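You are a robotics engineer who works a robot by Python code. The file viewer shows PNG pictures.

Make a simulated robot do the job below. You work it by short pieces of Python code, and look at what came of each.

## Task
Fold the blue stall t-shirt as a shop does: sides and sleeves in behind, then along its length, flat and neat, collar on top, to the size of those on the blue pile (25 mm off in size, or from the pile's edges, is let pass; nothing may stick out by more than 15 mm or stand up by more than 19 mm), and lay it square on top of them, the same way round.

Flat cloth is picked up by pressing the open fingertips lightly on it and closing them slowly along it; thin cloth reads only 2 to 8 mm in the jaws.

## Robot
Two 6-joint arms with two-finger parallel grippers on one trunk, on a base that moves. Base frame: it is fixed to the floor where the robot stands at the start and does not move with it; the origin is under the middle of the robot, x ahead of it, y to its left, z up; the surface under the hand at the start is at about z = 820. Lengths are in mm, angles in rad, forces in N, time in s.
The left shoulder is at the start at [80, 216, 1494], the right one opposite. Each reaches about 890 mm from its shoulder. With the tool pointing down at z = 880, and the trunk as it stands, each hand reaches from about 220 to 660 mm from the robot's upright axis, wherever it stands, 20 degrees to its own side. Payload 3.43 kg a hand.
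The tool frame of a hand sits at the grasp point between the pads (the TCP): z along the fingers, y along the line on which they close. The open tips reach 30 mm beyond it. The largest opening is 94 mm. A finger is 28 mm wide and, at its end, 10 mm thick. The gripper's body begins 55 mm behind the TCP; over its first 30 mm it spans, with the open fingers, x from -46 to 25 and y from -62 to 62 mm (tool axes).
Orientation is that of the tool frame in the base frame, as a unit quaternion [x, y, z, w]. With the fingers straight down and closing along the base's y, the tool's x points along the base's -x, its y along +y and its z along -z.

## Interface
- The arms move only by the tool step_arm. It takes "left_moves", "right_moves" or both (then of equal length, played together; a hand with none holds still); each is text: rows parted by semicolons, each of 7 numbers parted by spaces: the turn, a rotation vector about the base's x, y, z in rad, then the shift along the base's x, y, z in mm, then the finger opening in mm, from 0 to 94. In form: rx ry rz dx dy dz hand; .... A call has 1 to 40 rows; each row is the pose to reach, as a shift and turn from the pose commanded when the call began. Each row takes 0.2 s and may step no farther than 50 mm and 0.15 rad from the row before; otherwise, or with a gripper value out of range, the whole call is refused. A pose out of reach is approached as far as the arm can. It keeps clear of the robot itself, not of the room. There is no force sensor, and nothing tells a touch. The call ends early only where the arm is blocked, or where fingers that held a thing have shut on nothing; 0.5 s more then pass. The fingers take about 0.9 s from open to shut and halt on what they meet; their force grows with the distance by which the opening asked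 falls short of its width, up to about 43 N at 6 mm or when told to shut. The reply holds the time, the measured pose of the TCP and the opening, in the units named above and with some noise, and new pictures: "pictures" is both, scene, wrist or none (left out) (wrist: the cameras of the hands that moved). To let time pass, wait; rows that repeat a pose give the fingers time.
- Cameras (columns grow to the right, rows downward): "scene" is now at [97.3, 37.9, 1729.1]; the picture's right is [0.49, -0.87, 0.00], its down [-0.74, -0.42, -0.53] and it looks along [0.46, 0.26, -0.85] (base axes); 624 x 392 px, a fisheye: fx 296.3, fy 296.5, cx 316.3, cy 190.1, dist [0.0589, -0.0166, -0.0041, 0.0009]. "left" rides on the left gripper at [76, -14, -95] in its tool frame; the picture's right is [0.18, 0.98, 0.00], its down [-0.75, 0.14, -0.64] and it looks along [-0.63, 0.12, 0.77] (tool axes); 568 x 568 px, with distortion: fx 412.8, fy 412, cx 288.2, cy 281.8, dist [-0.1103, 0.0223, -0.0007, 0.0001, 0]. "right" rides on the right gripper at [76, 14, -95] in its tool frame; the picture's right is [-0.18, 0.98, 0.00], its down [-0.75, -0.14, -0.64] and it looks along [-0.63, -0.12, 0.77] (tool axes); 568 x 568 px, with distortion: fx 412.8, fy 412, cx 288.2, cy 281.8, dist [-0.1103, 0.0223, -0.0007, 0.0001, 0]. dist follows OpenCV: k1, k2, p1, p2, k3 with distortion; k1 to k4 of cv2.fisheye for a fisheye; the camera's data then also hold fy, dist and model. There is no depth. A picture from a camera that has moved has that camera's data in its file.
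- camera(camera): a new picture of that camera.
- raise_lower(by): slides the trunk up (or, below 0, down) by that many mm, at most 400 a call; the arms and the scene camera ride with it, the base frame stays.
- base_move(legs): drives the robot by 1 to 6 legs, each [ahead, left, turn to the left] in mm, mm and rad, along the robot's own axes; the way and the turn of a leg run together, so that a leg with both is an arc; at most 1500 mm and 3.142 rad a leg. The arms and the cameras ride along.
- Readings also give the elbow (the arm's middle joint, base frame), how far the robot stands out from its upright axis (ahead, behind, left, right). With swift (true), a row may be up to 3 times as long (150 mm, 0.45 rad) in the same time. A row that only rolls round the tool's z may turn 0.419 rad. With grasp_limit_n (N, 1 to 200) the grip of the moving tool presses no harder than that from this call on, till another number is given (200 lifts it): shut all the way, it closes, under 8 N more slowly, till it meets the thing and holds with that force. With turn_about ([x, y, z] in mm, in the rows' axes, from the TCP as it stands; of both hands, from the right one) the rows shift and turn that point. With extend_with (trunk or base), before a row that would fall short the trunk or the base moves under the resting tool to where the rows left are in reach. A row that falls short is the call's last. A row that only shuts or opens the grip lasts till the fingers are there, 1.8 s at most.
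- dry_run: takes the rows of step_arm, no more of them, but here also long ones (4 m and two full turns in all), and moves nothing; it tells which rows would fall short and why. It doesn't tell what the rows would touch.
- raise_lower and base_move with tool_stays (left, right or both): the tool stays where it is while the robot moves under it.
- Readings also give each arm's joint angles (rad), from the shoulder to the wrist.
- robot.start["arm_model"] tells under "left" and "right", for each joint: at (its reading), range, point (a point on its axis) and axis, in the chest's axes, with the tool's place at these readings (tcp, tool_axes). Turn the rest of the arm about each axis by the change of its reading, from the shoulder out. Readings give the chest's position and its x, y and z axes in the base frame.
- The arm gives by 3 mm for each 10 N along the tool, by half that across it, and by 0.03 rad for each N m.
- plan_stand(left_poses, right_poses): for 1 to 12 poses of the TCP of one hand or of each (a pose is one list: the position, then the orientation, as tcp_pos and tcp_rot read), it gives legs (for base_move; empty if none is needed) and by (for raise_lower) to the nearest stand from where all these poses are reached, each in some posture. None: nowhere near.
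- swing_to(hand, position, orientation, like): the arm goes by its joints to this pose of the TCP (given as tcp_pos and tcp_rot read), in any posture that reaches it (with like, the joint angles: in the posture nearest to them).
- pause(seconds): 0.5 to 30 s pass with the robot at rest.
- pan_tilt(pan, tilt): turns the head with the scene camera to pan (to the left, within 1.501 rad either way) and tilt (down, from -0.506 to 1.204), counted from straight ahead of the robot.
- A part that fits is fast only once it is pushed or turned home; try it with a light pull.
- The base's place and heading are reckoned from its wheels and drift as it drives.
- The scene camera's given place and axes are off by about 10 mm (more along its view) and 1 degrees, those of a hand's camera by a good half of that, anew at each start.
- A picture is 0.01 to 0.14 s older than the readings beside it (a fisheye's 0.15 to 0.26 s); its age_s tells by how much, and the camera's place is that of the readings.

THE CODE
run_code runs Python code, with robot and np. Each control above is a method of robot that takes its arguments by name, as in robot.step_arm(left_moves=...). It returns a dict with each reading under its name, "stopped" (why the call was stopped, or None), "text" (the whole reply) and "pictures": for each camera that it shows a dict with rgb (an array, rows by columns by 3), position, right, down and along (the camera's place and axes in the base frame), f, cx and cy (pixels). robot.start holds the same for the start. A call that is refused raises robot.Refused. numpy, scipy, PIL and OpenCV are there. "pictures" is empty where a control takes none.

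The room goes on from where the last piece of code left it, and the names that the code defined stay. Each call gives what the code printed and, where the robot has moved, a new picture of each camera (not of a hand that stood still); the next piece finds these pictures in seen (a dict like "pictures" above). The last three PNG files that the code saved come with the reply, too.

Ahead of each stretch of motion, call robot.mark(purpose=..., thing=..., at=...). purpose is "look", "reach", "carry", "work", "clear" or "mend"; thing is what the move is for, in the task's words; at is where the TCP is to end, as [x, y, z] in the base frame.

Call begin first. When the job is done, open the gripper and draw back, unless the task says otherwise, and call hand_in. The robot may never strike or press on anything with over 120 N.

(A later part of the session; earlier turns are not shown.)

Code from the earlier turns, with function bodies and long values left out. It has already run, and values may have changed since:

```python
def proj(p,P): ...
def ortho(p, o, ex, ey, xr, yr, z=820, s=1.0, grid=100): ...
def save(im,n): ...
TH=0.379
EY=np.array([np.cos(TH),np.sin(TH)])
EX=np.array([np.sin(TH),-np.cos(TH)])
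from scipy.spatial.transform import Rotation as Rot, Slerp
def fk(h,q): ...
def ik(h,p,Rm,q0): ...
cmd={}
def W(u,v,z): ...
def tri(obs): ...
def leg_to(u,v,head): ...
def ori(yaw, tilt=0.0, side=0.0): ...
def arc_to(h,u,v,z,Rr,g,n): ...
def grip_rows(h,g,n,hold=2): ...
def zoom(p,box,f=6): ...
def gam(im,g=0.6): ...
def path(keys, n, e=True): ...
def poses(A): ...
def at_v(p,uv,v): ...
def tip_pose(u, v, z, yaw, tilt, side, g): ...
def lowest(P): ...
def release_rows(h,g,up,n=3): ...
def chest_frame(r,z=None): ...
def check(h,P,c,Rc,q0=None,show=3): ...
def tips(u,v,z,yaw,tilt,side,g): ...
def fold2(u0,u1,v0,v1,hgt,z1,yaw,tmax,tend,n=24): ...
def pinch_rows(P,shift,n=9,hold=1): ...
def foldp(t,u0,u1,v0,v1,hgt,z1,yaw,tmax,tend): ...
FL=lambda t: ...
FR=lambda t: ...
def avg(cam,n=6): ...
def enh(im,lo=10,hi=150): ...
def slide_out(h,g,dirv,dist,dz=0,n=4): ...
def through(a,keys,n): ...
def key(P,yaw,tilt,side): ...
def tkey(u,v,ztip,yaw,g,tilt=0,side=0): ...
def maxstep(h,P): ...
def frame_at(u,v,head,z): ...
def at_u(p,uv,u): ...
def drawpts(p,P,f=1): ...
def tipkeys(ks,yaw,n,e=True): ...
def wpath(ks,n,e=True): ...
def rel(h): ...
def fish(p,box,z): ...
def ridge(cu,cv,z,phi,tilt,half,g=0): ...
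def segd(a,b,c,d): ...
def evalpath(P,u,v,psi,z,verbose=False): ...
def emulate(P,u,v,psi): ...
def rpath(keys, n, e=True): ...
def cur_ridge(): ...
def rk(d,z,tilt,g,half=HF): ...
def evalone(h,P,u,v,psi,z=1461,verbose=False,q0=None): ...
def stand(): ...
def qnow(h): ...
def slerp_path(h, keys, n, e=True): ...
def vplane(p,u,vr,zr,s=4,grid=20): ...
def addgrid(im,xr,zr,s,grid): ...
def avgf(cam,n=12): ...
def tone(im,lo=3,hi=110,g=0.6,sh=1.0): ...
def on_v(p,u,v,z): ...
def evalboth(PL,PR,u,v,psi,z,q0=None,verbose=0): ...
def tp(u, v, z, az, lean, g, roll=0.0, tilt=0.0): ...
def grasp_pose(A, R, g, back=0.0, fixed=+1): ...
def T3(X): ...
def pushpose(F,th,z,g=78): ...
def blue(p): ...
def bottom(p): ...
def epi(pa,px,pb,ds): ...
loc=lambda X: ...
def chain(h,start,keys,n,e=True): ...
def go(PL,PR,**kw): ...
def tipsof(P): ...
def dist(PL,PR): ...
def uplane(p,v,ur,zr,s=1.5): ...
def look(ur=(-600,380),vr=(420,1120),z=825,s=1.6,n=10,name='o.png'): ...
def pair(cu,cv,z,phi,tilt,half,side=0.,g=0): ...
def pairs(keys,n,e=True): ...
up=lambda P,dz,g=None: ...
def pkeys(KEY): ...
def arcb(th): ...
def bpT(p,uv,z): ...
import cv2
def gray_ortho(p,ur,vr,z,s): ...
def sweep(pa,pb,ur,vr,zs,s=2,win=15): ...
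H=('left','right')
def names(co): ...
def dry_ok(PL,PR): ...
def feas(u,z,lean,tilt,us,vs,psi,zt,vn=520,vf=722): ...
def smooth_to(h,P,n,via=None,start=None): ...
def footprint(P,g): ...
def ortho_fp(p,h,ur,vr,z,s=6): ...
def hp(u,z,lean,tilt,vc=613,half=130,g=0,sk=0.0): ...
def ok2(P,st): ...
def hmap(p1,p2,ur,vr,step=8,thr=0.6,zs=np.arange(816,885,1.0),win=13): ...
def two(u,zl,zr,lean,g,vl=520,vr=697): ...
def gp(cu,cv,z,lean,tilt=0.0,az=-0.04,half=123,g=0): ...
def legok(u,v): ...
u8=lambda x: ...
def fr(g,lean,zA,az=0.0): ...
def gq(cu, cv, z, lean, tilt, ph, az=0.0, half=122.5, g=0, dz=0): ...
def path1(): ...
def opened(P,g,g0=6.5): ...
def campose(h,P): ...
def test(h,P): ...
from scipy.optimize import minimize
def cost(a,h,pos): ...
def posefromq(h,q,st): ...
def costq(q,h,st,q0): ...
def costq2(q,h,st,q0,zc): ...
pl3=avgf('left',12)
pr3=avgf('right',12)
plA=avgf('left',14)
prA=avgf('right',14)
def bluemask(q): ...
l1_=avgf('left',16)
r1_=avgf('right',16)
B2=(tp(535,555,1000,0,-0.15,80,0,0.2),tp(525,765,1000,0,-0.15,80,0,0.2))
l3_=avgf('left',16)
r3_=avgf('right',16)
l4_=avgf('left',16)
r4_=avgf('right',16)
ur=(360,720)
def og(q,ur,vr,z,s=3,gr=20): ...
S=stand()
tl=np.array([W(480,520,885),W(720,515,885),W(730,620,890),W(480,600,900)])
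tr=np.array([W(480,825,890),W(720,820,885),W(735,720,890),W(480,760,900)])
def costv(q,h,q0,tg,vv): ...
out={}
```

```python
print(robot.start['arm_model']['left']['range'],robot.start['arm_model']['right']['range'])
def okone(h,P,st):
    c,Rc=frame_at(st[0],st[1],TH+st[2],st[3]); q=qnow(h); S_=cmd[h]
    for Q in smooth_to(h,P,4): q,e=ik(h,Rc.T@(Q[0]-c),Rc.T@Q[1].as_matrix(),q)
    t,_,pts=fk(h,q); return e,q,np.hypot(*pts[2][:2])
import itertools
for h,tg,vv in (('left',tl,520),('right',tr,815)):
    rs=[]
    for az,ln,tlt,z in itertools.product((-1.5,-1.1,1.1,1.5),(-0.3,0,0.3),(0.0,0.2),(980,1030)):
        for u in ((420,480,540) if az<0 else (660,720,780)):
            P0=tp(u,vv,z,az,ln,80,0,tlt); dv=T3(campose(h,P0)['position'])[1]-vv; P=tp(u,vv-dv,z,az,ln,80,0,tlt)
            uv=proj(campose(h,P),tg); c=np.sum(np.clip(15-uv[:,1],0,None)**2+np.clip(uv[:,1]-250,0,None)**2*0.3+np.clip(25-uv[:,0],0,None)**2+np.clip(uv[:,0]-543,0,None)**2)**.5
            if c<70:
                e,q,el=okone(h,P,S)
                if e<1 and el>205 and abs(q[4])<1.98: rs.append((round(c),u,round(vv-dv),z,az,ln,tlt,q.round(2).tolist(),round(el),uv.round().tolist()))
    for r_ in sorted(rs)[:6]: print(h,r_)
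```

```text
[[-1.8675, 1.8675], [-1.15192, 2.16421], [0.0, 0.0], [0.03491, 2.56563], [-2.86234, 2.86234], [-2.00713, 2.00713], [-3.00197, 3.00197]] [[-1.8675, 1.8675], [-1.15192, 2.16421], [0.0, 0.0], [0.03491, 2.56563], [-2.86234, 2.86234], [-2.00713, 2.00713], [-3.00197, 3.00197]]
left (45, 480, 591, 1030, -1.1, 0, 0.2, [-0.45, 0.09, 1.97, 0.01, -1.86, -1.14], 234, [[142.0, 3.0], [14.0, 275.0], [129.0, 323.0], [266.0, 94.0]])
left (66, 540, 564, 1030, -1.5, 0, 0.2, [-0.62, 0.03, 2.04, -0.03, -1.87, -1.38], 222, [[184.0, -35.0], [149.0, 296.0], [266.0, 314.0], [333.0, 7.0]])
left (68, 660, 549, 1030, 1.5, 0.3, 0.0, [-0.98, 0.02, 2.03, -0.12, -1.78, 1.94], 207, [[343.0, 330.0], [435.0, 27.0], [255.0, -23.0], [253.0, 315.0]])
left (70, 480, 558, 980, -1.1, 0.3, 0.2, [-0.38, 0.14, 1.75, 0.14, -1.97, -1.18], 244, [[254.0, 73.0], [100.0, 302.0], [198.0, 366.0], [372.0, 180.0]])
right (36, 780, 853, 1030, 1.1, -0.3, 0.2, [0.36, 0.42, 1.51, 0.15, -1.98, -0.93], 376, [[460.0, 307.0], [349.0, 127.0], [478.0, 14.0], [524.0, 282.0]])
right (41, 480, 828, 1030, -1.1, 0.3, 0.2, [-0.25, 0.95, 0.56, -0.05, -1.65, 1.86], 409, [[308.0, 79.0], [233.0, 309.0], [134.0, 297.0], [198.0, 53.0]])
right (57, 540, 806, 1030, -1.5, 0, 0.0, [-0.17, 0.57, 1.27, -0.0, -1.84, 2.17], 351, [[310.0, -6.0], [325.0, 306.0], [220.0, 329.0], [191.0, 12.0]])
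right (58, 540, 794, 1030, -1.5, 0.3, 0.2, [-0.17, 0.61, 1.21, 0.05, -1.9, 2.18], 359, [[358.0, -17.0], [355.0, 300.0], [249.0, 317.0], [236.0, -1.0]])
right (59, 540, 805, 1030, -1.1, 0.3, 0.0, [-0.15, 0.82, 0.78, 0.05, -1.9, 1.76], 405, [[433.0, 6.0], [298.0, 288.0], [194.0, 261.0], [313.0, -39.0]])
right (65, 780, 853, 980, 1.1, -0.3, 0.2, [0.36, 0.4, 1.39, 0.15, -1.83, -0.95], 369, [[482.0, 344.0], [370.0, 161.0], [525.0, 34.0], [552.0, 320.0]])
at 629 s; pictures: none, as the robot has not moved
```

```python
C2=(tp(530,575,1025,-1.25,0.05,90,0,0.2),tp(770,845,1020,1.1,-0.3,90,0,0.2))
for h,P in zip(H,C2): print(T3(campose(h,P)['position']),proj(campose(h,P),tl if h=='left' else tr).round().tolist())
PL=smooth_to('left',C2[0],14); PR=smooth_to('right',C2[1],14)
print(evalboth(PL,PR,*S)[0],dry_ok(PL,PR))
robot.mark(purpose='look',thing='edges and collar of the folded blue t-shirt',at=[float(a) for a in C2[1][0]])
r=go(PL[:10],PR[:10]); l5_=avgf('left',16); r5_=avgf('right',16)
r=go(PL[10:],PR[10:]); l6_=avgf('left',16); r6_=avgf('right',16); s6_=avgf('scene',12)
save(np.vstack([np.hstack([tone(q['rgb'],lo=3,hi=170,g=0.7,sh=0.5)[:400] for q in qq]) for qq in ((l5_,r5_),(l6_,r6_))]),'b.png')
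save(og(l6_,(400,780),(480,740),890,3.6),'n.png'); save(og(r6_,(420,780),(620,870),890,3.6),'f.png')
```

```text
[ 460.3  519.4 1141.8] [[207.0, -49.0], [91.0, 270.0], [207.0, 313.0], [343.0, 35.0]]
[ 848.4  807.3 1138.4] [[454.0, 313.0], [336.0, 129.0], [468.0, 10.0], [519.0, 288.0]]
{'err': 0.0, 'clear': 144.42, 'q5': 0.05, 'q5min': 1.64, 'elb': 220.33, 'q3min': 1.51, 'q3max': 2.0, 'q4': 0.19, 'q6': 1.16, 'dq': 0.15} (True, 'every row is in reach\nevery row is in reach')
every row is in reach
t 631.8 stopped None chest z 1500.8 base [460.3, -594.6, 0.871]
  left uvz [ 533.9  565.1 1049.4] grip 90.2 err [ 0.4 -1.9  0.8] rot err 0.003 q [-0.62  0.04  2.   -0.04 -1.86 -0.84] elb z 1140.0
  right uvz [ 717.1  826.1 1044.2] grip 90.4 err [ 0.3 -1.  -0.6] rot err 0.008 q [ 0.23  0.33  1.6   0.18 -1.89 -0.53] elb z 1170.0
every row is in reach
t 633.0 stopped None chest z 1500.8 base [460.3, -594.6, 0.871]
  left uvz [ 531.8  570.2 1055.3] grip 90.2 err [ 0.6 -2.2  0.7] rot err 0.006 q [-0.6   0.07  1.99 -0.   -1.9  -1.15] elb z 1142.0
  right uvz [ 775.4  847.2 1049.5] grip 90.4 err [ 0.7 -1.2 -0.2] rot err 0.004 q [ 0.35  0.39  1.53  0.16 -1.96 -0.91] elb z 1180.0
at 633 s; pictures: scene, right, left, b.png, n.png, f.png
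```

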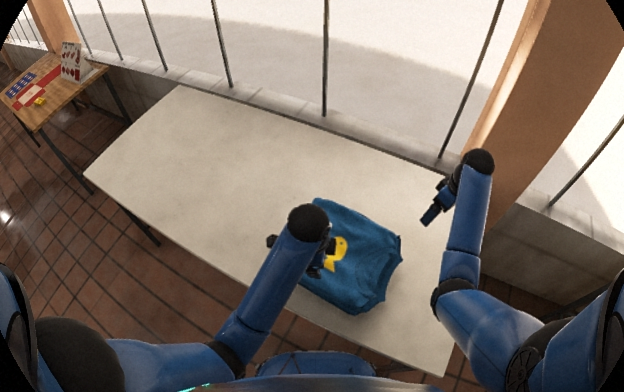

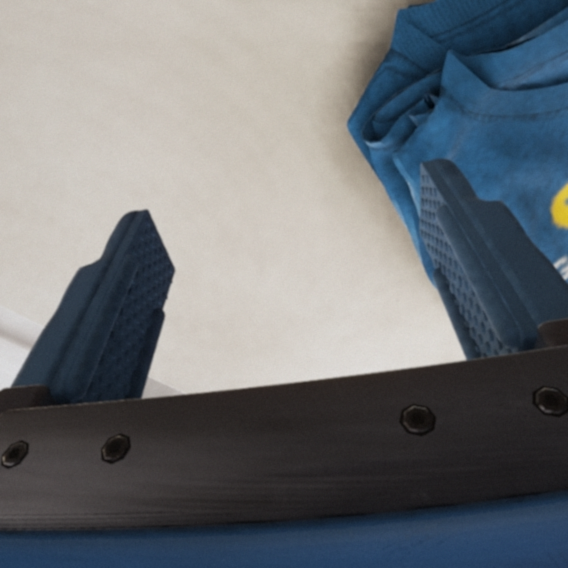

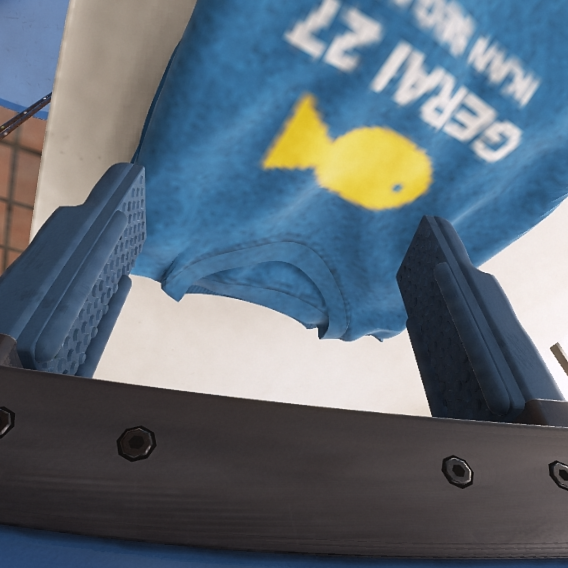

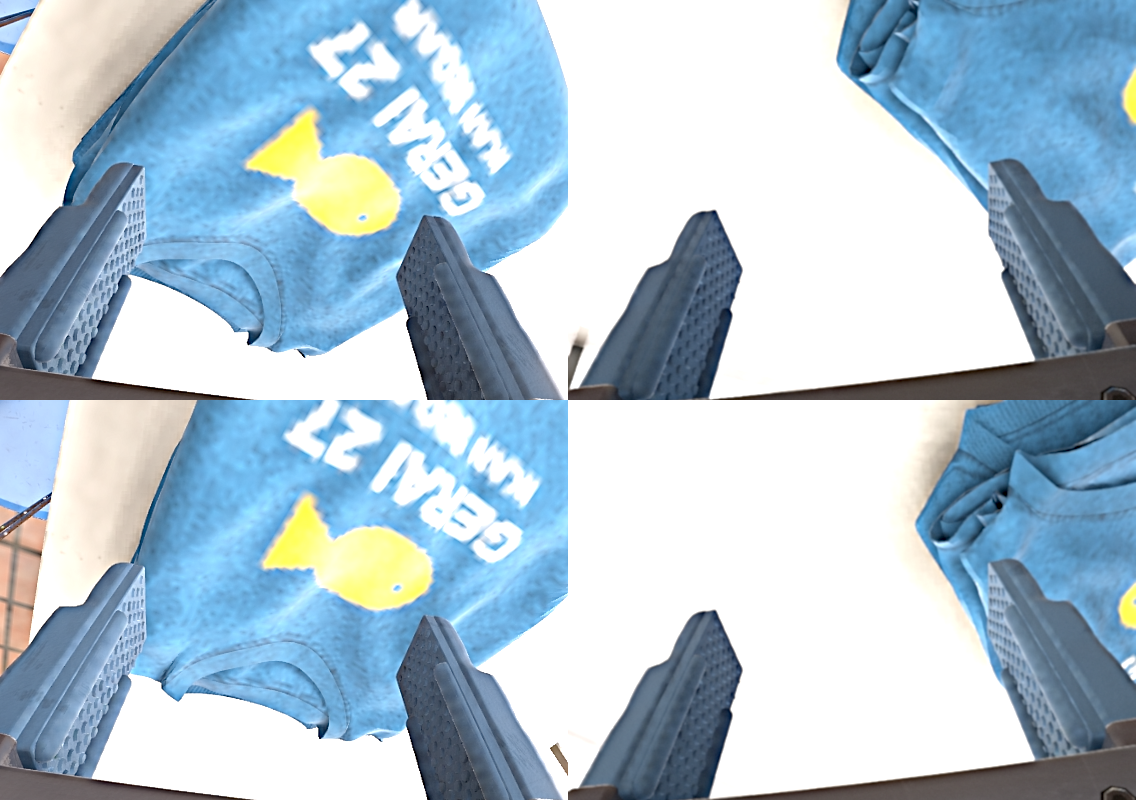

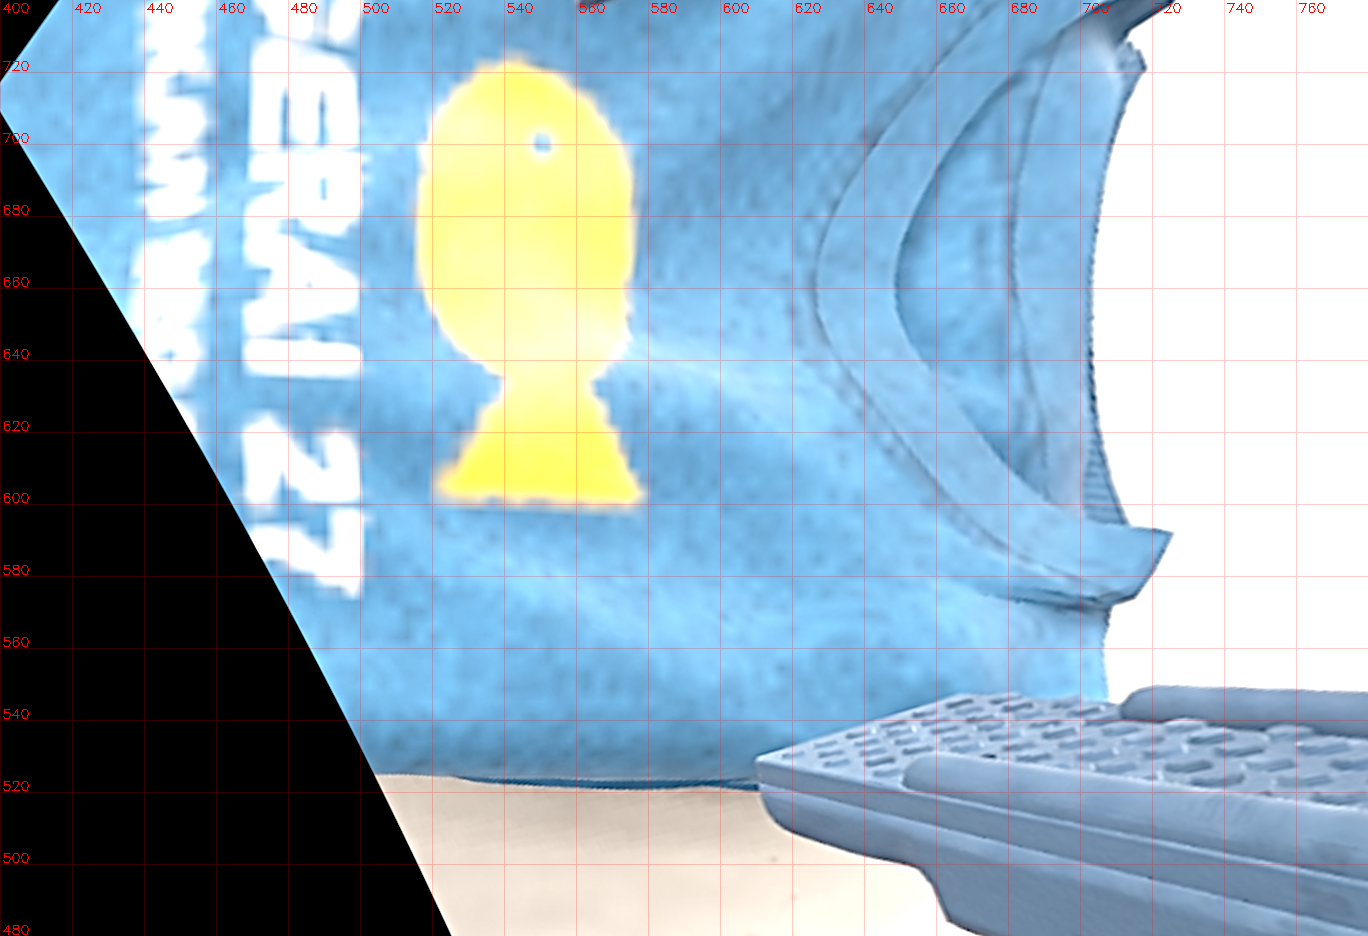

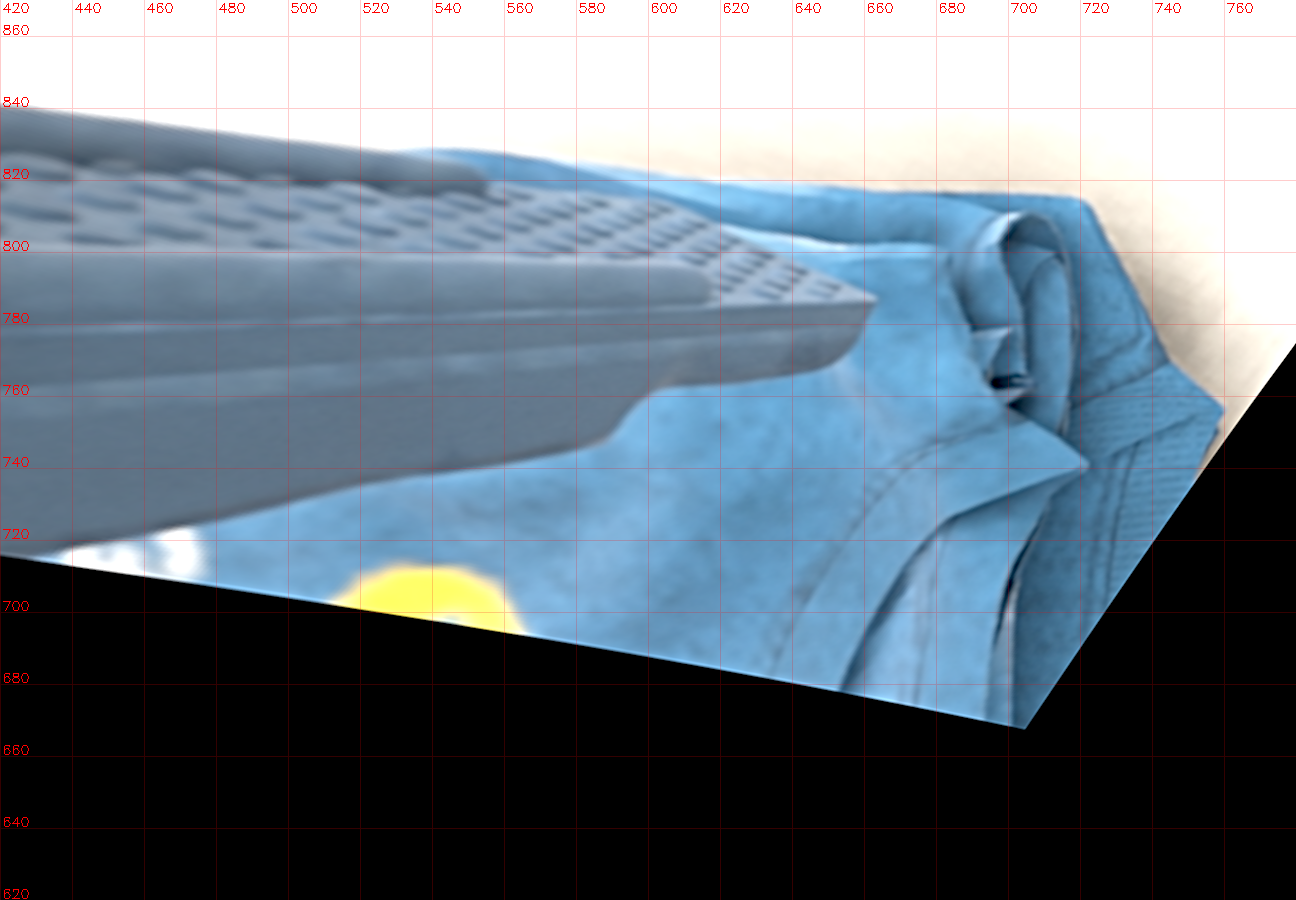

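```python
VW={'l3':l3_,'l4':l4_,'l5':l5_,'l6':l6_,'r3':r3_,'r4':r4_,'r5':r5_,'r6':r6_}
print(l3_.keys())
print(tri([(l4_,(215,259)),(l5_,(362,217)),(l6_,(397,187.5))]),T3(tri([(l4_,(215,259)),(l5_,(362,217)),(l6_,(397,187.5))])[0]))
save(np.vstack([np.hstack([og(VW[k],(400,740),(560,840),905,1.3,50) for k in ks]) for ks in (('l3','l4','l5','l6'),('r3','r4','r5','r6'))]),'a.png')
```

```text
dict_keys(['position', 'right', 'down', 'along', 'f', 'cx', 'cy', 'fy', 'dist', 'model', 'age_s', 'rgb'])
(array([ 850.86747537, -252.40279175,  895.75703018]), [2.2, 1.1, 1.1]) [549.3 697.1 895.8]
at 633 s; pictures: a.png
```

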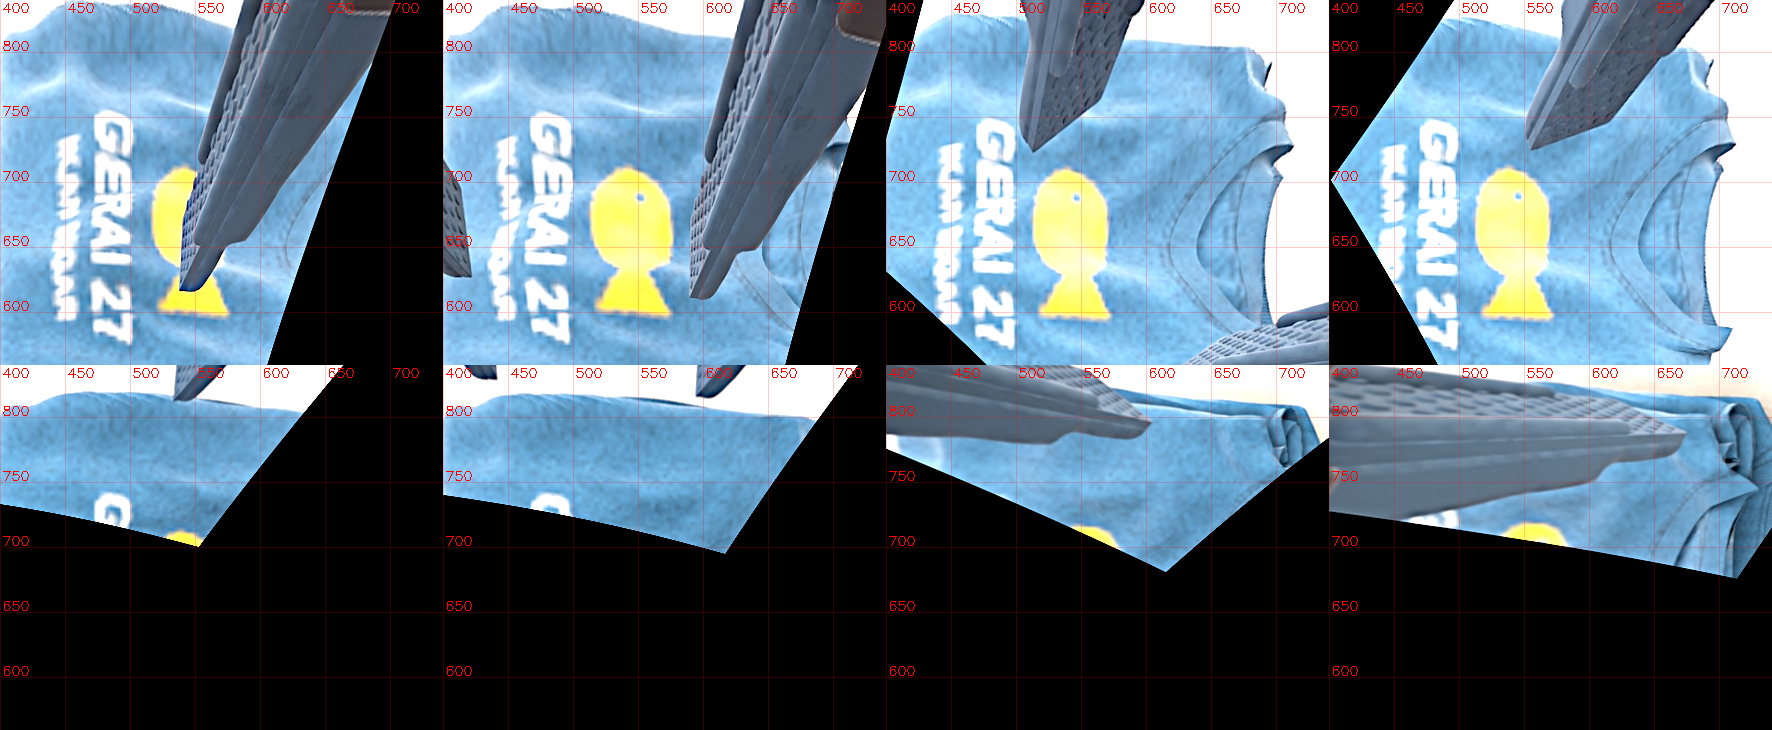

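```python
from scipy.optimize import least_squares
from scipy.sparse import lil_matrix
UR,VR,ZM,SS=(380,770),(500,850),905.,2.0
def hp_ortho(q):
    g=gray_ortho(q,UR,VR,ZM,SS)
    a=q['rgb']; bad=(a[...,2]<a[...,0]*1.9)&(a.sum(2)<330)   # greyish fingers / body
    q2=dict(q); q2['rgb']=np.dstack([cv2.dilate(cv2.morphologyEx(bad.astype(np.uint8),cv2.MORPH_OPEN,np.ones((5,5),np.uint8)),np.ones((5,5),np.uint8))==0]*3).astype(np.float32)
    m=gray_ortho(q2,UR,VR,ZM,SS)>0.99
    l=np.log(np.maximum(g,1)+5); h=cv2.GaussianBlur(l,(0,0),1.0)-cv2.GaussianBlur(l,(0,0),6)
    return np.clip(h,-0.12,0.12).astype(np.float32),cv2.erode(m.astype(np.uint8),np.ones((9,9),np.uint8))>0
def tracks(VW,refs,step=16,w=20,sr=34,thr=0.62):
    O={k:hp_ortho(q) for k,q in VW.items()}; out=[]
    for rk in refs:
        A,mA=O[rk]
        for y in range(w,A.shape[0]-w,step):
            for x_ in range(w,A.shape[1]-w,step):
                if not mA[y-w:y+w+1,x_-w:x_+w+1].all(): continue
                t=A[y-w:y+w+1,x_-w:x_+w+1]; tr={rk:(x_,y)}
                for k,(B,mB) in O.items():
                    if k==rk: continue
                    y0,y1,x0,x1=max(0,y-w-sr),min(B.shape[0],y+w+sr+1),max(0,x_-w-sr),min(B.shape[1],x_+w+sr+1)
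                    if not mB[y,x_]: continue
                    R_=cv2.matchTemplate(B[y0:y1,x0:x1],t,cv2.TM_CCOEFF_NORMED); _,mx,_,(i,j)=cv2.minMaxLoc(R_)
                    if mx<thr or i in (0,R_.shape[1]-1) or j in (0,R_.shape[0]-1): continue
                    R2=R_.copy(); R2[max(0,j-5):j+6,max(0,i-5):i+6]=-1
                    if R2.max()>mx-0.12: continue
                    if not mB[y0+j:y0+j+2*w+1,x0+i:x0+i+2*w+1].all(): continue
                    dx=0.5*(R_[j,i-1]-R_[j,i+1])/(R_[j,i-1]-2*mx+R_[j,i+1]); dy=0.5*(R_[j-1,i]-R_[j+1,i])/(R_[j-1,i]-2*mx+R_[j+1,i])
                    tr[k]=(x0+i+w+dx,y0+j+w+dy)
                if len(tr)>=2: out.append({k:W(UR[0]+a/SS,VR[1]-b/SS,ZM) for k,(a,b) in tr.items()})
    return out
TRK=tracks(VW,['l4','l5','l6','r4','r6'])
from collections import Counter
print(len(TRK),Counter(tuple(sorted(t)) for t in TRK).most_common(25))
save(np.vstack([np.hstack([u8((hp_ortho(VW[k])[0]*900+128)*hp_ortho(VW[k])[1])[::2,::2] for k in ks]) for ks in (('l3','l4','l5','l6'),('r3','r4','r5','r6'))]),'a.png')
```

```text
2445 [(('l5', 'l6'), 535), (('l3', 'l4', 'l5', 'l6'), 439), (('l4', 'l5', 'l6'), 324), (('l3', 'l4', 'l5'), 133), (('l3', 'l4'), 113), (('l3', 'l4', 'l6', 'r3', 'r4'), 106), (('l3', 'l5', 'l6'), 77), (('l5', 'r4'), 60), (('l5', 'r4', 'r5'), 59), (('l4', 'l5'), 51), (('l4', 'l6'), 46), (('r5', 'r6'), 40), (('l4', 'r3', 'r4'), 36), (('l3', 'l4', 'l6'), 34), (('l3', 'l5'), 34), (('r3', 'r4'), 34), (('l3', 'l4', 'l5', 'r3', 'r4'), 32), (('l4', 'l5', 'r4'), 20), (('l3', 'l4', 'l5', 'l6', 'r3'), 19), (('l5', 'r3', 'r4'), 19), (('l3', 'l4', 'l5', 'r3'), 16), (('l3', 'l4', 'l6', 'r3'), 15), (('l3', 'l4', 'l6', 'r4'), 15), (('l3', 'l4', 'l5', 'r4'), 14), (('l6', 'r3', 'r4'), 13)]
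at 633 s; pictures: a.png
```

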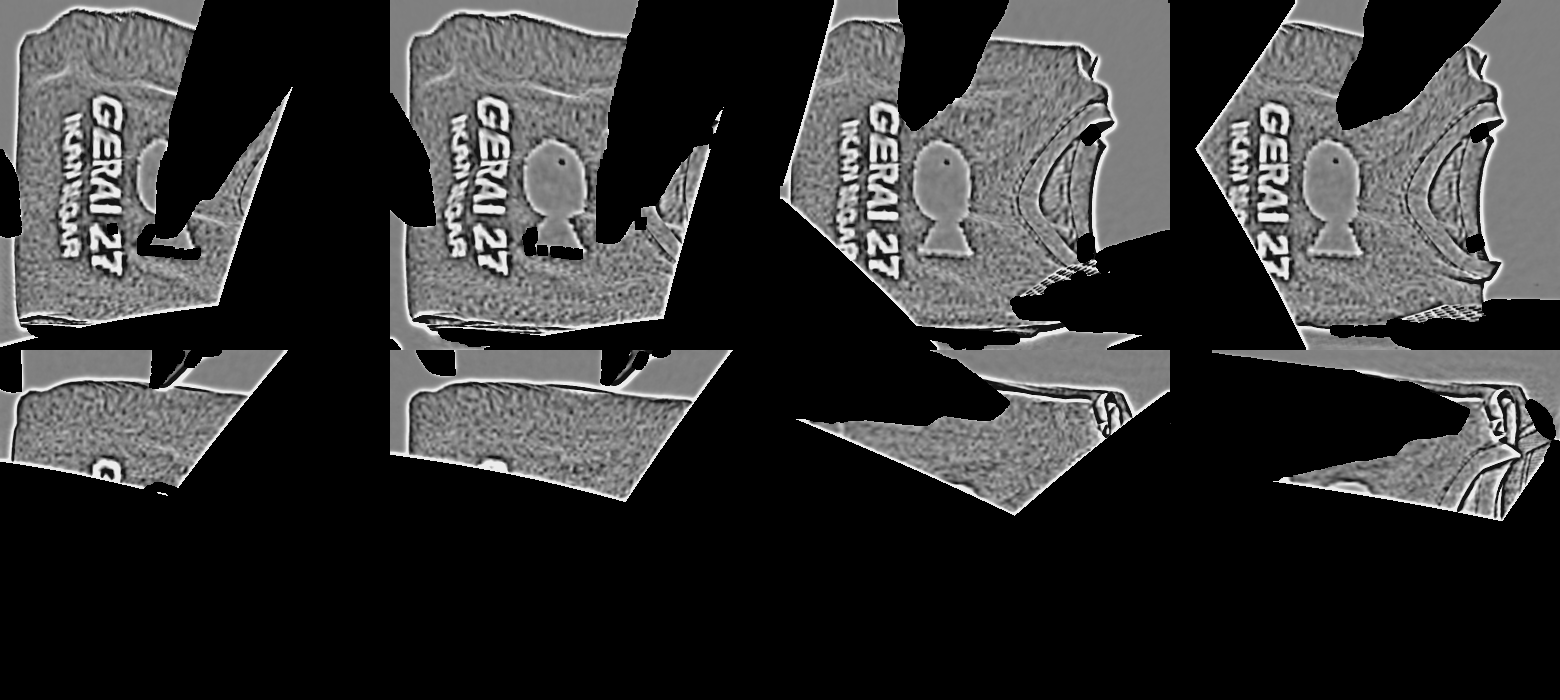

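```python
def Rcam(q):
    M=np.column_stack([q['right'],q['down'],q['along']]); U_,_,V_=np.linalg.svd(M); return U_@V_
def prep(VW,TRK):
    keys=list(VW); ti=[];vi=[];dc=[]
    for n,t in enumerate(TRK):
        for k,X in t.items():
            q=VW[k]; d=X-np.asarray(q['position']); d=np.array([d@q['right'],d@q['down'],d@q['along']]); ti.append(n); vi.append(keys.index(k)); dc.append(d/np.linalg.norm(d))
    return keys,np.array(ti),np.array(vi),np.array(dc)
def cams(VW,keys,he,pv):
    C=[];Rs=[]
    for i,k in enumerate(keys):
        q=VW[k]; R0=Rcam(q); e=he[0 if k[0]=='l' else 1]+pv[i]
        C.append(np.asarray(q['position'])+R0@e[:3]); Rs.append(R0@Rot.from_rotvec(e[3:]/1000).as_matrix())
    return np.array(C),np.array(Rs)
def triall(C,Rs,ti,vi,dc):
    d=np.einsum('nij,nj->ni',Rs[vi],dc); M=np.eye(3)-d[:,:,None]*d[:,None,:]; n=ti.max()+1
    A=np.zeros((n,3,3)); b=np.zeros((n,3)); np.add.at(A,ti,M); np.add.at(b,ti,np.einsum('nij,nj->ni',M,C[vi])); A+=1e-9*np.eye(3)
    X=np.linalg.solve(A,b[...,None])[...,0]; e=np.einsum('nij,nj->ni',M,X[ti]-C[vi]); dist=np.linalg.norm(X[ti]-C[vi],axis=1)
    return X,e/dist[:,None]*280
keys,ti,vi,dc=prep(VW,TRK)
def fres(x_):
    he=x_[:12].reshape(2,6); pv=x_[12:].reshape(-1,6); X,e=triall(*cams(VW,keys,he,pv),ti,vi,dc)
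    n=np.linalg.norm(e,axis=1,keepdims=True)+1e-9; e=e/n*np.sqrt(np.log1p((n/0.3)**2))
    return np.r_[e.ravel()*0.35,(he/[3.5,3.5,3.5,6,6,6]).ravel(),(pv/[0.5,0.5,0.5,1.5,1.5,1.5]).ravel()]
x0=np.zeros(12+6*len(keys)); X0,e0=triall(*cams(VW,keys,x0[:12].reshape(2,6),x0[12:].reshape(-1,6)),ti,vi,dc)
o=least_squares(fres,x0,max_nfev=40); HE=o.x[:12].reshape(2,6); PV=o.x[12:].reshape(-1,6)
X1,e1=triall(*cams(VW,keys,HE,PV),ti,vi,dc)
print(np.median(np.linalg.norm(e0,axis=1)),np.median(np.linalg.norm(e1,axis=1))); print(HE.round(1)); print(PV.round(1))
cov=np.linalg.inv(o.jac.T@o.jac); print(np.sqrt(np.diag(cov))[:12].round(1))
def table(X,ok,ur=(385,730),vr=(835,515),st=15):
    T_=np.array([T3(a) for a in X[ok]]); us=np.arange(ur[0],ur[1],st); print('    '+' '.join('%4d'%a for a in us)); G=[]
    for v in np.arange(vr[0],vr[1],-st):
        row=[]
        for u in us:
            m=(abs(T_[:,0]-u)<st*0.6)&(abs(T_[:,1]-v)<st*0.6); row.append(np.median(T_[m,2]) if m.sum() else np.nan)
        G.append(row); print('%3d '%v+' '.join('   .' if np.isnan(a) else '%4d'%round(a) for a in row))
    G=np.array(G); print('median',np.nanmedian(G).round(1),'max',np.nanmax(G).round(1)); return G
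emax=np.zeros(len(TRK)); np.maximum.at(emax,ti,np.linalg.norm(e1,axis=1))
good=(emax<0.8)&np.array([set(t)!={'l5','l6'} for t in TRK])&(X1[:,2]>860)&(X1[:,2]<945)
G=table(X1,good)
```

```text
1.2846779510171888 0.08312664102044025
[[ 2.3  0.1  2.6 -2.6  3.9 -5.2]
 [ 0.4  1.5 -1.2 -5.1  6.   4.7]]
[[ 0.1 -0.   0.1 -0.1  0.6 -0.1]
 [-0.  -0.   0.   0.1 -0.1 -0.1]
 [-0.1  0.2  0.2 -0.1  0.  -0.3]
 [ 0.  -0.1 -0.2  0.  -0.3  0.2]
 [ 0.  -0.   0.   0.  -0.  -0. ]
 [-0.1 -0.   0.1 -0.1 -0.1  0. ]
 [-0.1  0.1 -0.  -0.3 -0.  -0.1]
 [ 0.2 -0.  -0.1  0.1  0.5  0.4]]
[0.6 1.5 1.7 1.8 1.8 2.1 0.8 1.7 1.6 3.4 2.2 2.3]
     385  400  415  430  445  460  475  490  505  520  535  550  565  580  595  610  625  640  655  670  685  700  715
835    .    .    .    .    .    .    .    .    .    .    .    .    .    .    .    .    .    .    .    .    .    .    .
820    .    .  908    .    .    .    .    .    .    .    .    .    .    .    .    .    .    .    .    .  885  880  875
805    .  909  910    .  919  920  919  919  918  918  916  915    .    .  910  910    .    .    .    .  897  892    .
790    .    .  911  913  918  919  917  913  913  914  915  912  910  911  910  911  911  911  912    .  902  893    .
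775    .    .  910  912  914  916  912  909  909  910  910  908  907  908  909  910  910  910  910    .  903  894    .
760    .    .  911  912  915  916  912  909  909  910  909  907  907  908  909  910  910  909    .    .  910    .    .
745    .    .  912  915  917  917  915  913  911  911  910  910  910  909  909  909  909  906  904  904    .    .    .
730    .    .  910  911  914  916  916  915  912  910  910  908  907  906  904  906  906  901  898    .    .    .    .
715    .    .  908  910  912  915  915  912  909  906  904  903  901  900  902  902  901  899    .    .    .    .    .
700    .    .  905  907  910  913  913  909  908  905  902  900  900  900  901  901  892    .    .    .    .    .    .
685    .  904  904  906  907  909  910  910  911  910  900  899  900    .    .    .  892    .    .  897  897    .    .
670    .  904  905  906  907  909  913  915  913  912    .    .  896    .    .  891  891    .    .  897    .    .    .
655    .    .  907  908  909  915  917  916  914  910    .    .  896    .  895  894  892    .  897  898    .    .    .
640    .    .  909  911  915  918  919  917  913  911  914  911  909    .  895  897    .    .  898  899    .    .    .
625    .    .    .  914  915  919  920  918  918  913  914  911  910  907  905    .    .  904  899    .    .    .    .
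610    .    .  909  910  914  917  919  917  915    .  915  912  909  907  906    .  906  904  904    .    .    .    .
595    .  907  908  909  910  914  916  916  915    .    .    .    .  904  905  906  907  906  905    .    .    .    .
580    .  906  907  908  908  912  913  914  914  915  913  910  908  906  905  906  907  907    .    .    .    .    .
565    .    .  910  911  911  912  912  913  914  915  916  915  912  908  908  908  909  910    .    .    .    .    .
550    .  899  910  912  915  916  917  916  914  914  916  914  914  913  911  910  909    .    .    .    .    .    .
535  897    .    .  912  914  915    .    .    .  914  914  912  912  904    .    .    .    .    .    .    .    .    .
520    .    .    .    .    .    .    .    .    .    .    .    .    .    .    .    .    .    .    .    .    .    .    .
median 910.0 max 920.1
at 633 s; pictures: none, as the robot has not moved
```

```python
def cor(q,h):
    R0=Rcam(q); e=HE[0 if h[0]=='l' else 1]; R1=R0@Rot.from_rotvec(e[3:]/1000).as_matrix(); o=dict(q); o['position']=np.asarray(q['position'])+R0@e[:3]; o['right'],o['down'],o['along']=R1.T; return o
CV={k:cor(q,k) for k,q in VW.items()}
save(np.vstack([og(CV['l5'],(380,770),(495,560),890,3.5),og(CV['l6'],(380,770),(495,560),890,3.5),og(CV['l4'],(380,770),(495,560),890,3.5),og(CV['r5'],(380,770),(780,845),885,3.5),og(CV['r6'],(380,770),(780,845),885,3.5)]),'n.png')
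save(np.hstack([og(CV['l6'],(620,770),(510,830),895,3.5),og(CV['r6'],(620,770),(510,830),895,3.5),og(s6_,(620,770),(510,830),895,3.5)]),'f.png')
for k in CV: print(k,T3(CV[k]['position']))
print('far collar tip',[ (T3(a),b) for a,b in [tri([(CV['r6'],(449,49)),(CV['l6'],(320,338))])]])
```

```text
l3 [ 485.5  476.7 1081.6]
l4 [ 566.7  457.6 1103.7]
l5 [ 480.5  495.6 1132.4]
l6 [ 462.9  521.5 1141.4]
r3 [ 441.6  676.2 1083.9]
r4 [ 530.7  666.4 1109.6]
r5 [ 780.7  767.9 1132.4]
r6 [ 850.1  808.4 1139.7]
far collar tip [(array([720.9, 741.1, 896.3]), [0.9, 0.9])]
at 633 s; pictures: n.png, f.png
```

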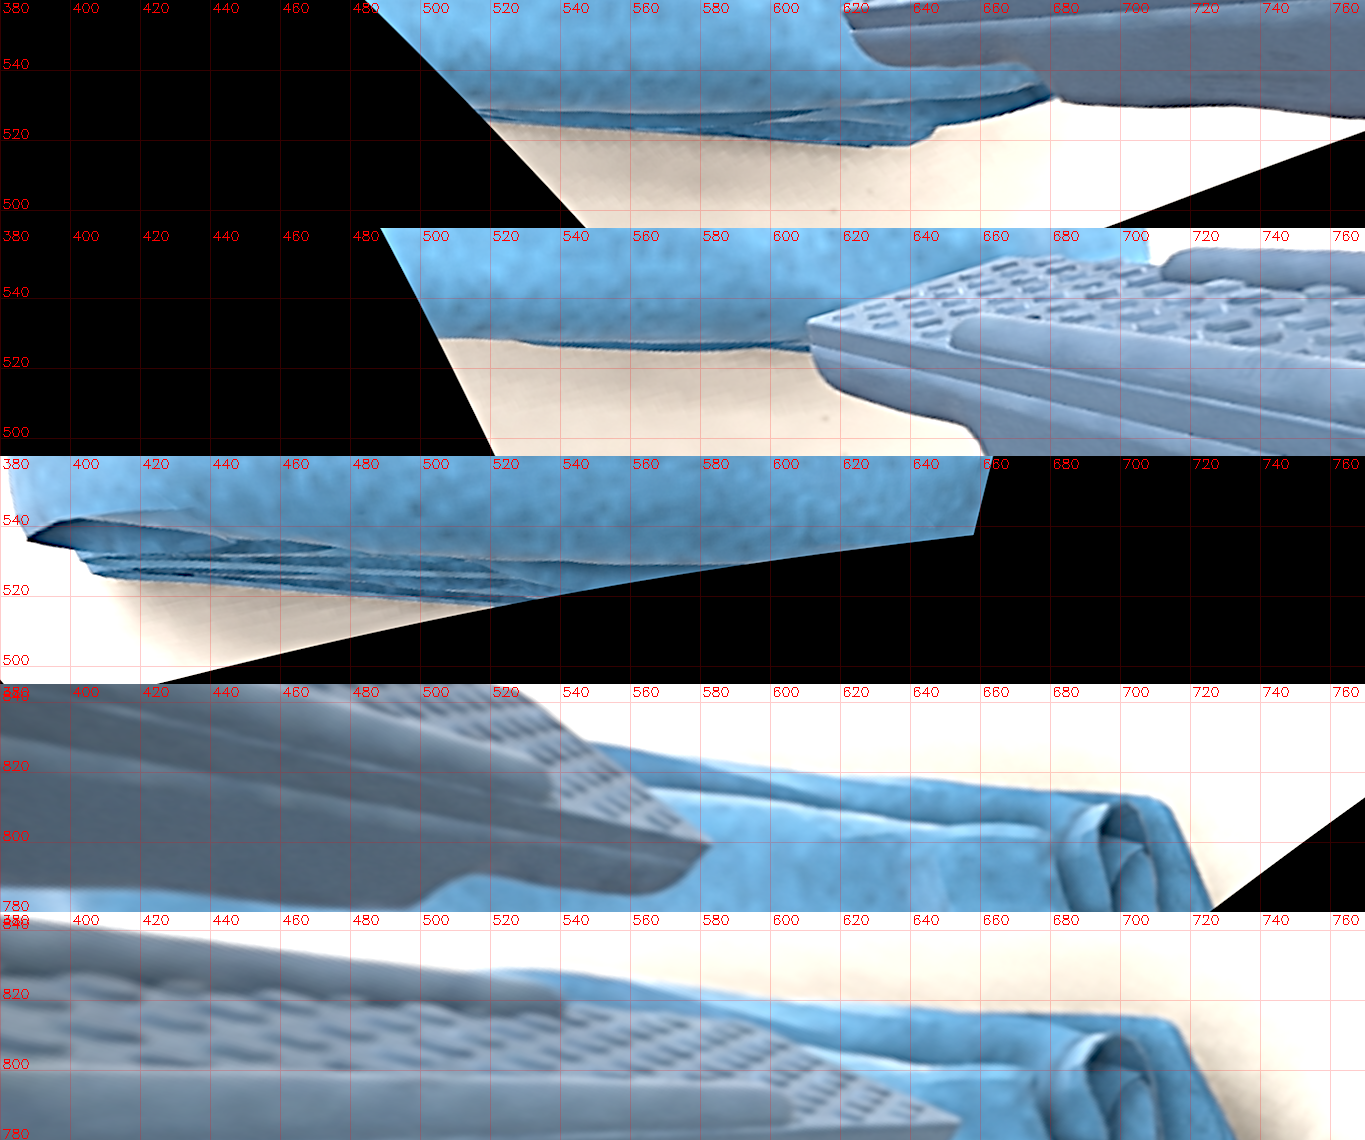

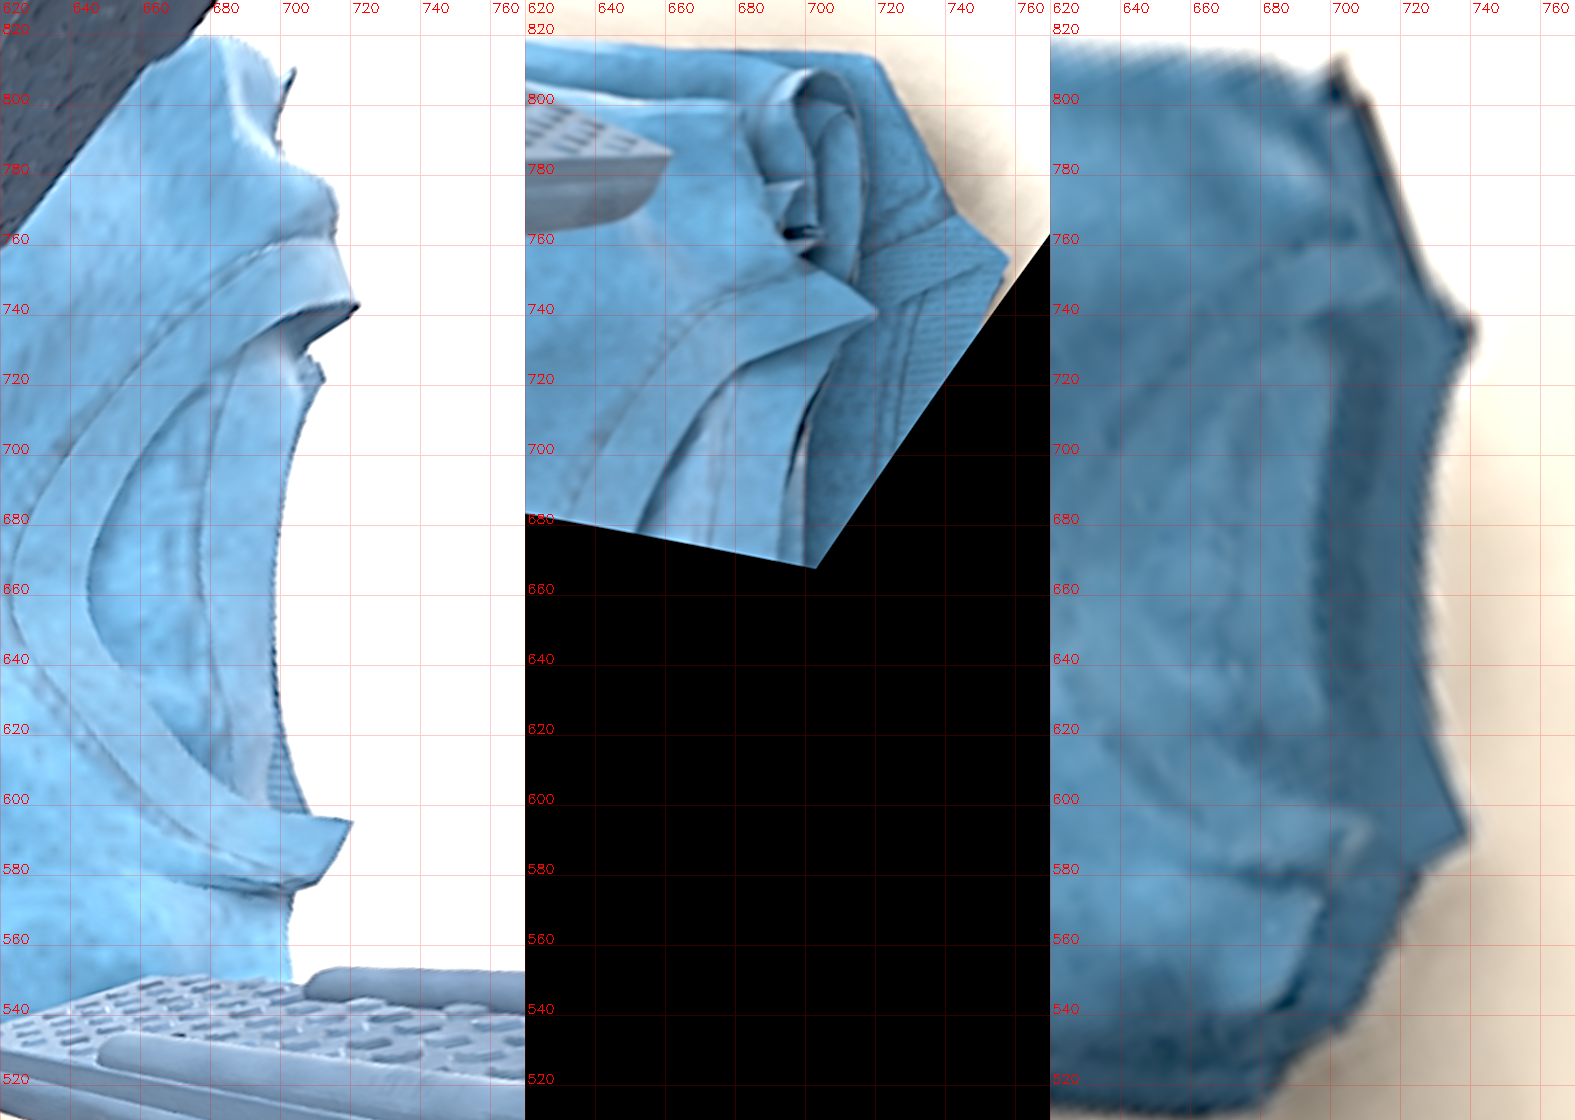

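```python
c3,cA,d3,dA=cor(pl3,'l'),cor(plA,'l'),cor(pr3,'r'),cor(prA,'r')
def tt(nm,obs):
    X,e=tri(obs); print(nm,T3(X),e)
tt('near front corner',[(c3,(752/2.6,663/2.6)),(cA,(338/2.4,398/2.4))])
tt('near back corner',[(c3,(655/2.6,635/2.6)),(cA,(265/2.4,378/2.4))])
tt('near neck pt',[(c3,(730/2.6,555/2.6)),(cA,(310/2.4,305/2.4))])
tt('near hem corner',[(c3,(740/2.6,400/2.6)),(cA,(305/2.4,178/2.4))])
tt('near flap',[(c3,(738/2.6,450/2.6)),(cA,(303/2.4,217/2.4))])
tt('near shoulder',[(c3,(783/2.6,400/2.6)),(cA,(335/2.4,168/2.4))])
tt('top box near tip',[(c3,(425/2.6,697/2.6)),(cA,(86/2.4,430/2.4))])
tt('top box near corner',[(c3,(612/2.6,302/2.6)),(cA,(215/2.4,85/2.4))])
tt('bottom box near tip',[(c3,(347/2.6,482/2.6)),(cA,(45/2.4,270/2.4))])
tt('far tip',[(d3,(622/2.6,45/2.6)),(dA,(152/2.4,70/2.4))])
tt('far hem pt',[(d3,(718/2.6,413/2.6)),(dA,(303/2.4,322/2.4))])
tt('far hem corner',[(d3,(768/2.6,472/2.6)),(dA,(350/2.4,365/2.4))])
tt('far flap pt',[(d3,(762/2.6,280/2.6)),(dA,(313/2.4,227/2.4))])
tt('far shoulder',[(d3,(840/2.6,372/2.6)),(dA,(392/2.4,290/2.4))])
tt('top box far corner',[(d3,(658/2.6,479/2.6)),(dA,(280/2.4,375/2.4))])
save(tone(zoom(plA,(60,10,240,340),4),lo=3,hi=130,g=0.7,sh=0.6),'l.png'); save(tone(zoom(r6_,(330,0,568,260),4.5),lo=3,hi=130,g=0.7,sh=0.6),'r.png'); save(tone(zoom(r5_,(250,0,568,280),4),lo=3,hi=130,g=0.7,sh=0.6),'r5.png')
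```

```text
near front corner [710.3 591.4 909.8] [0.1, 0.1]
near back corner [716.4 591.4 892. ] [0.0, 0.0]
near neck pt [705.4 574.1 899. ] [0.0, 0.0]
near hem corner [694.1 551.7 890. ] [0.1, 0.1]
near flap [699.2 557.2 893.9] [0.1, 0.1]
near shoulder [691.8 548.4 897.1] [0.6, 0.6]
top box near tip [748.7 601.7 863.6] [0.1, 0.1]
top box near corner [696.2 540.8 865. ] [2.2, 2.2]
bottom box near tip [727.4 586.2 824.3] [0.2, 0.2]
far tip [726.7 739.9 895.7] [0.4, 0.4]
far hem pt [712.9 798.6 889.9] [0.1, 0.1]
far hem corner [709.1 811.  895.6] [0.1, 0.1]
far flap pt [706.3 778.2 897.6] [0.5, 0.5]
far shoulder [696.9 796.9 904.5] [0.1, 0.1]
top box far corner [715.9 812.4 876.3] [0.2, 0.2]
at 633 s; pictures: l.png, r.png, r5.png
```

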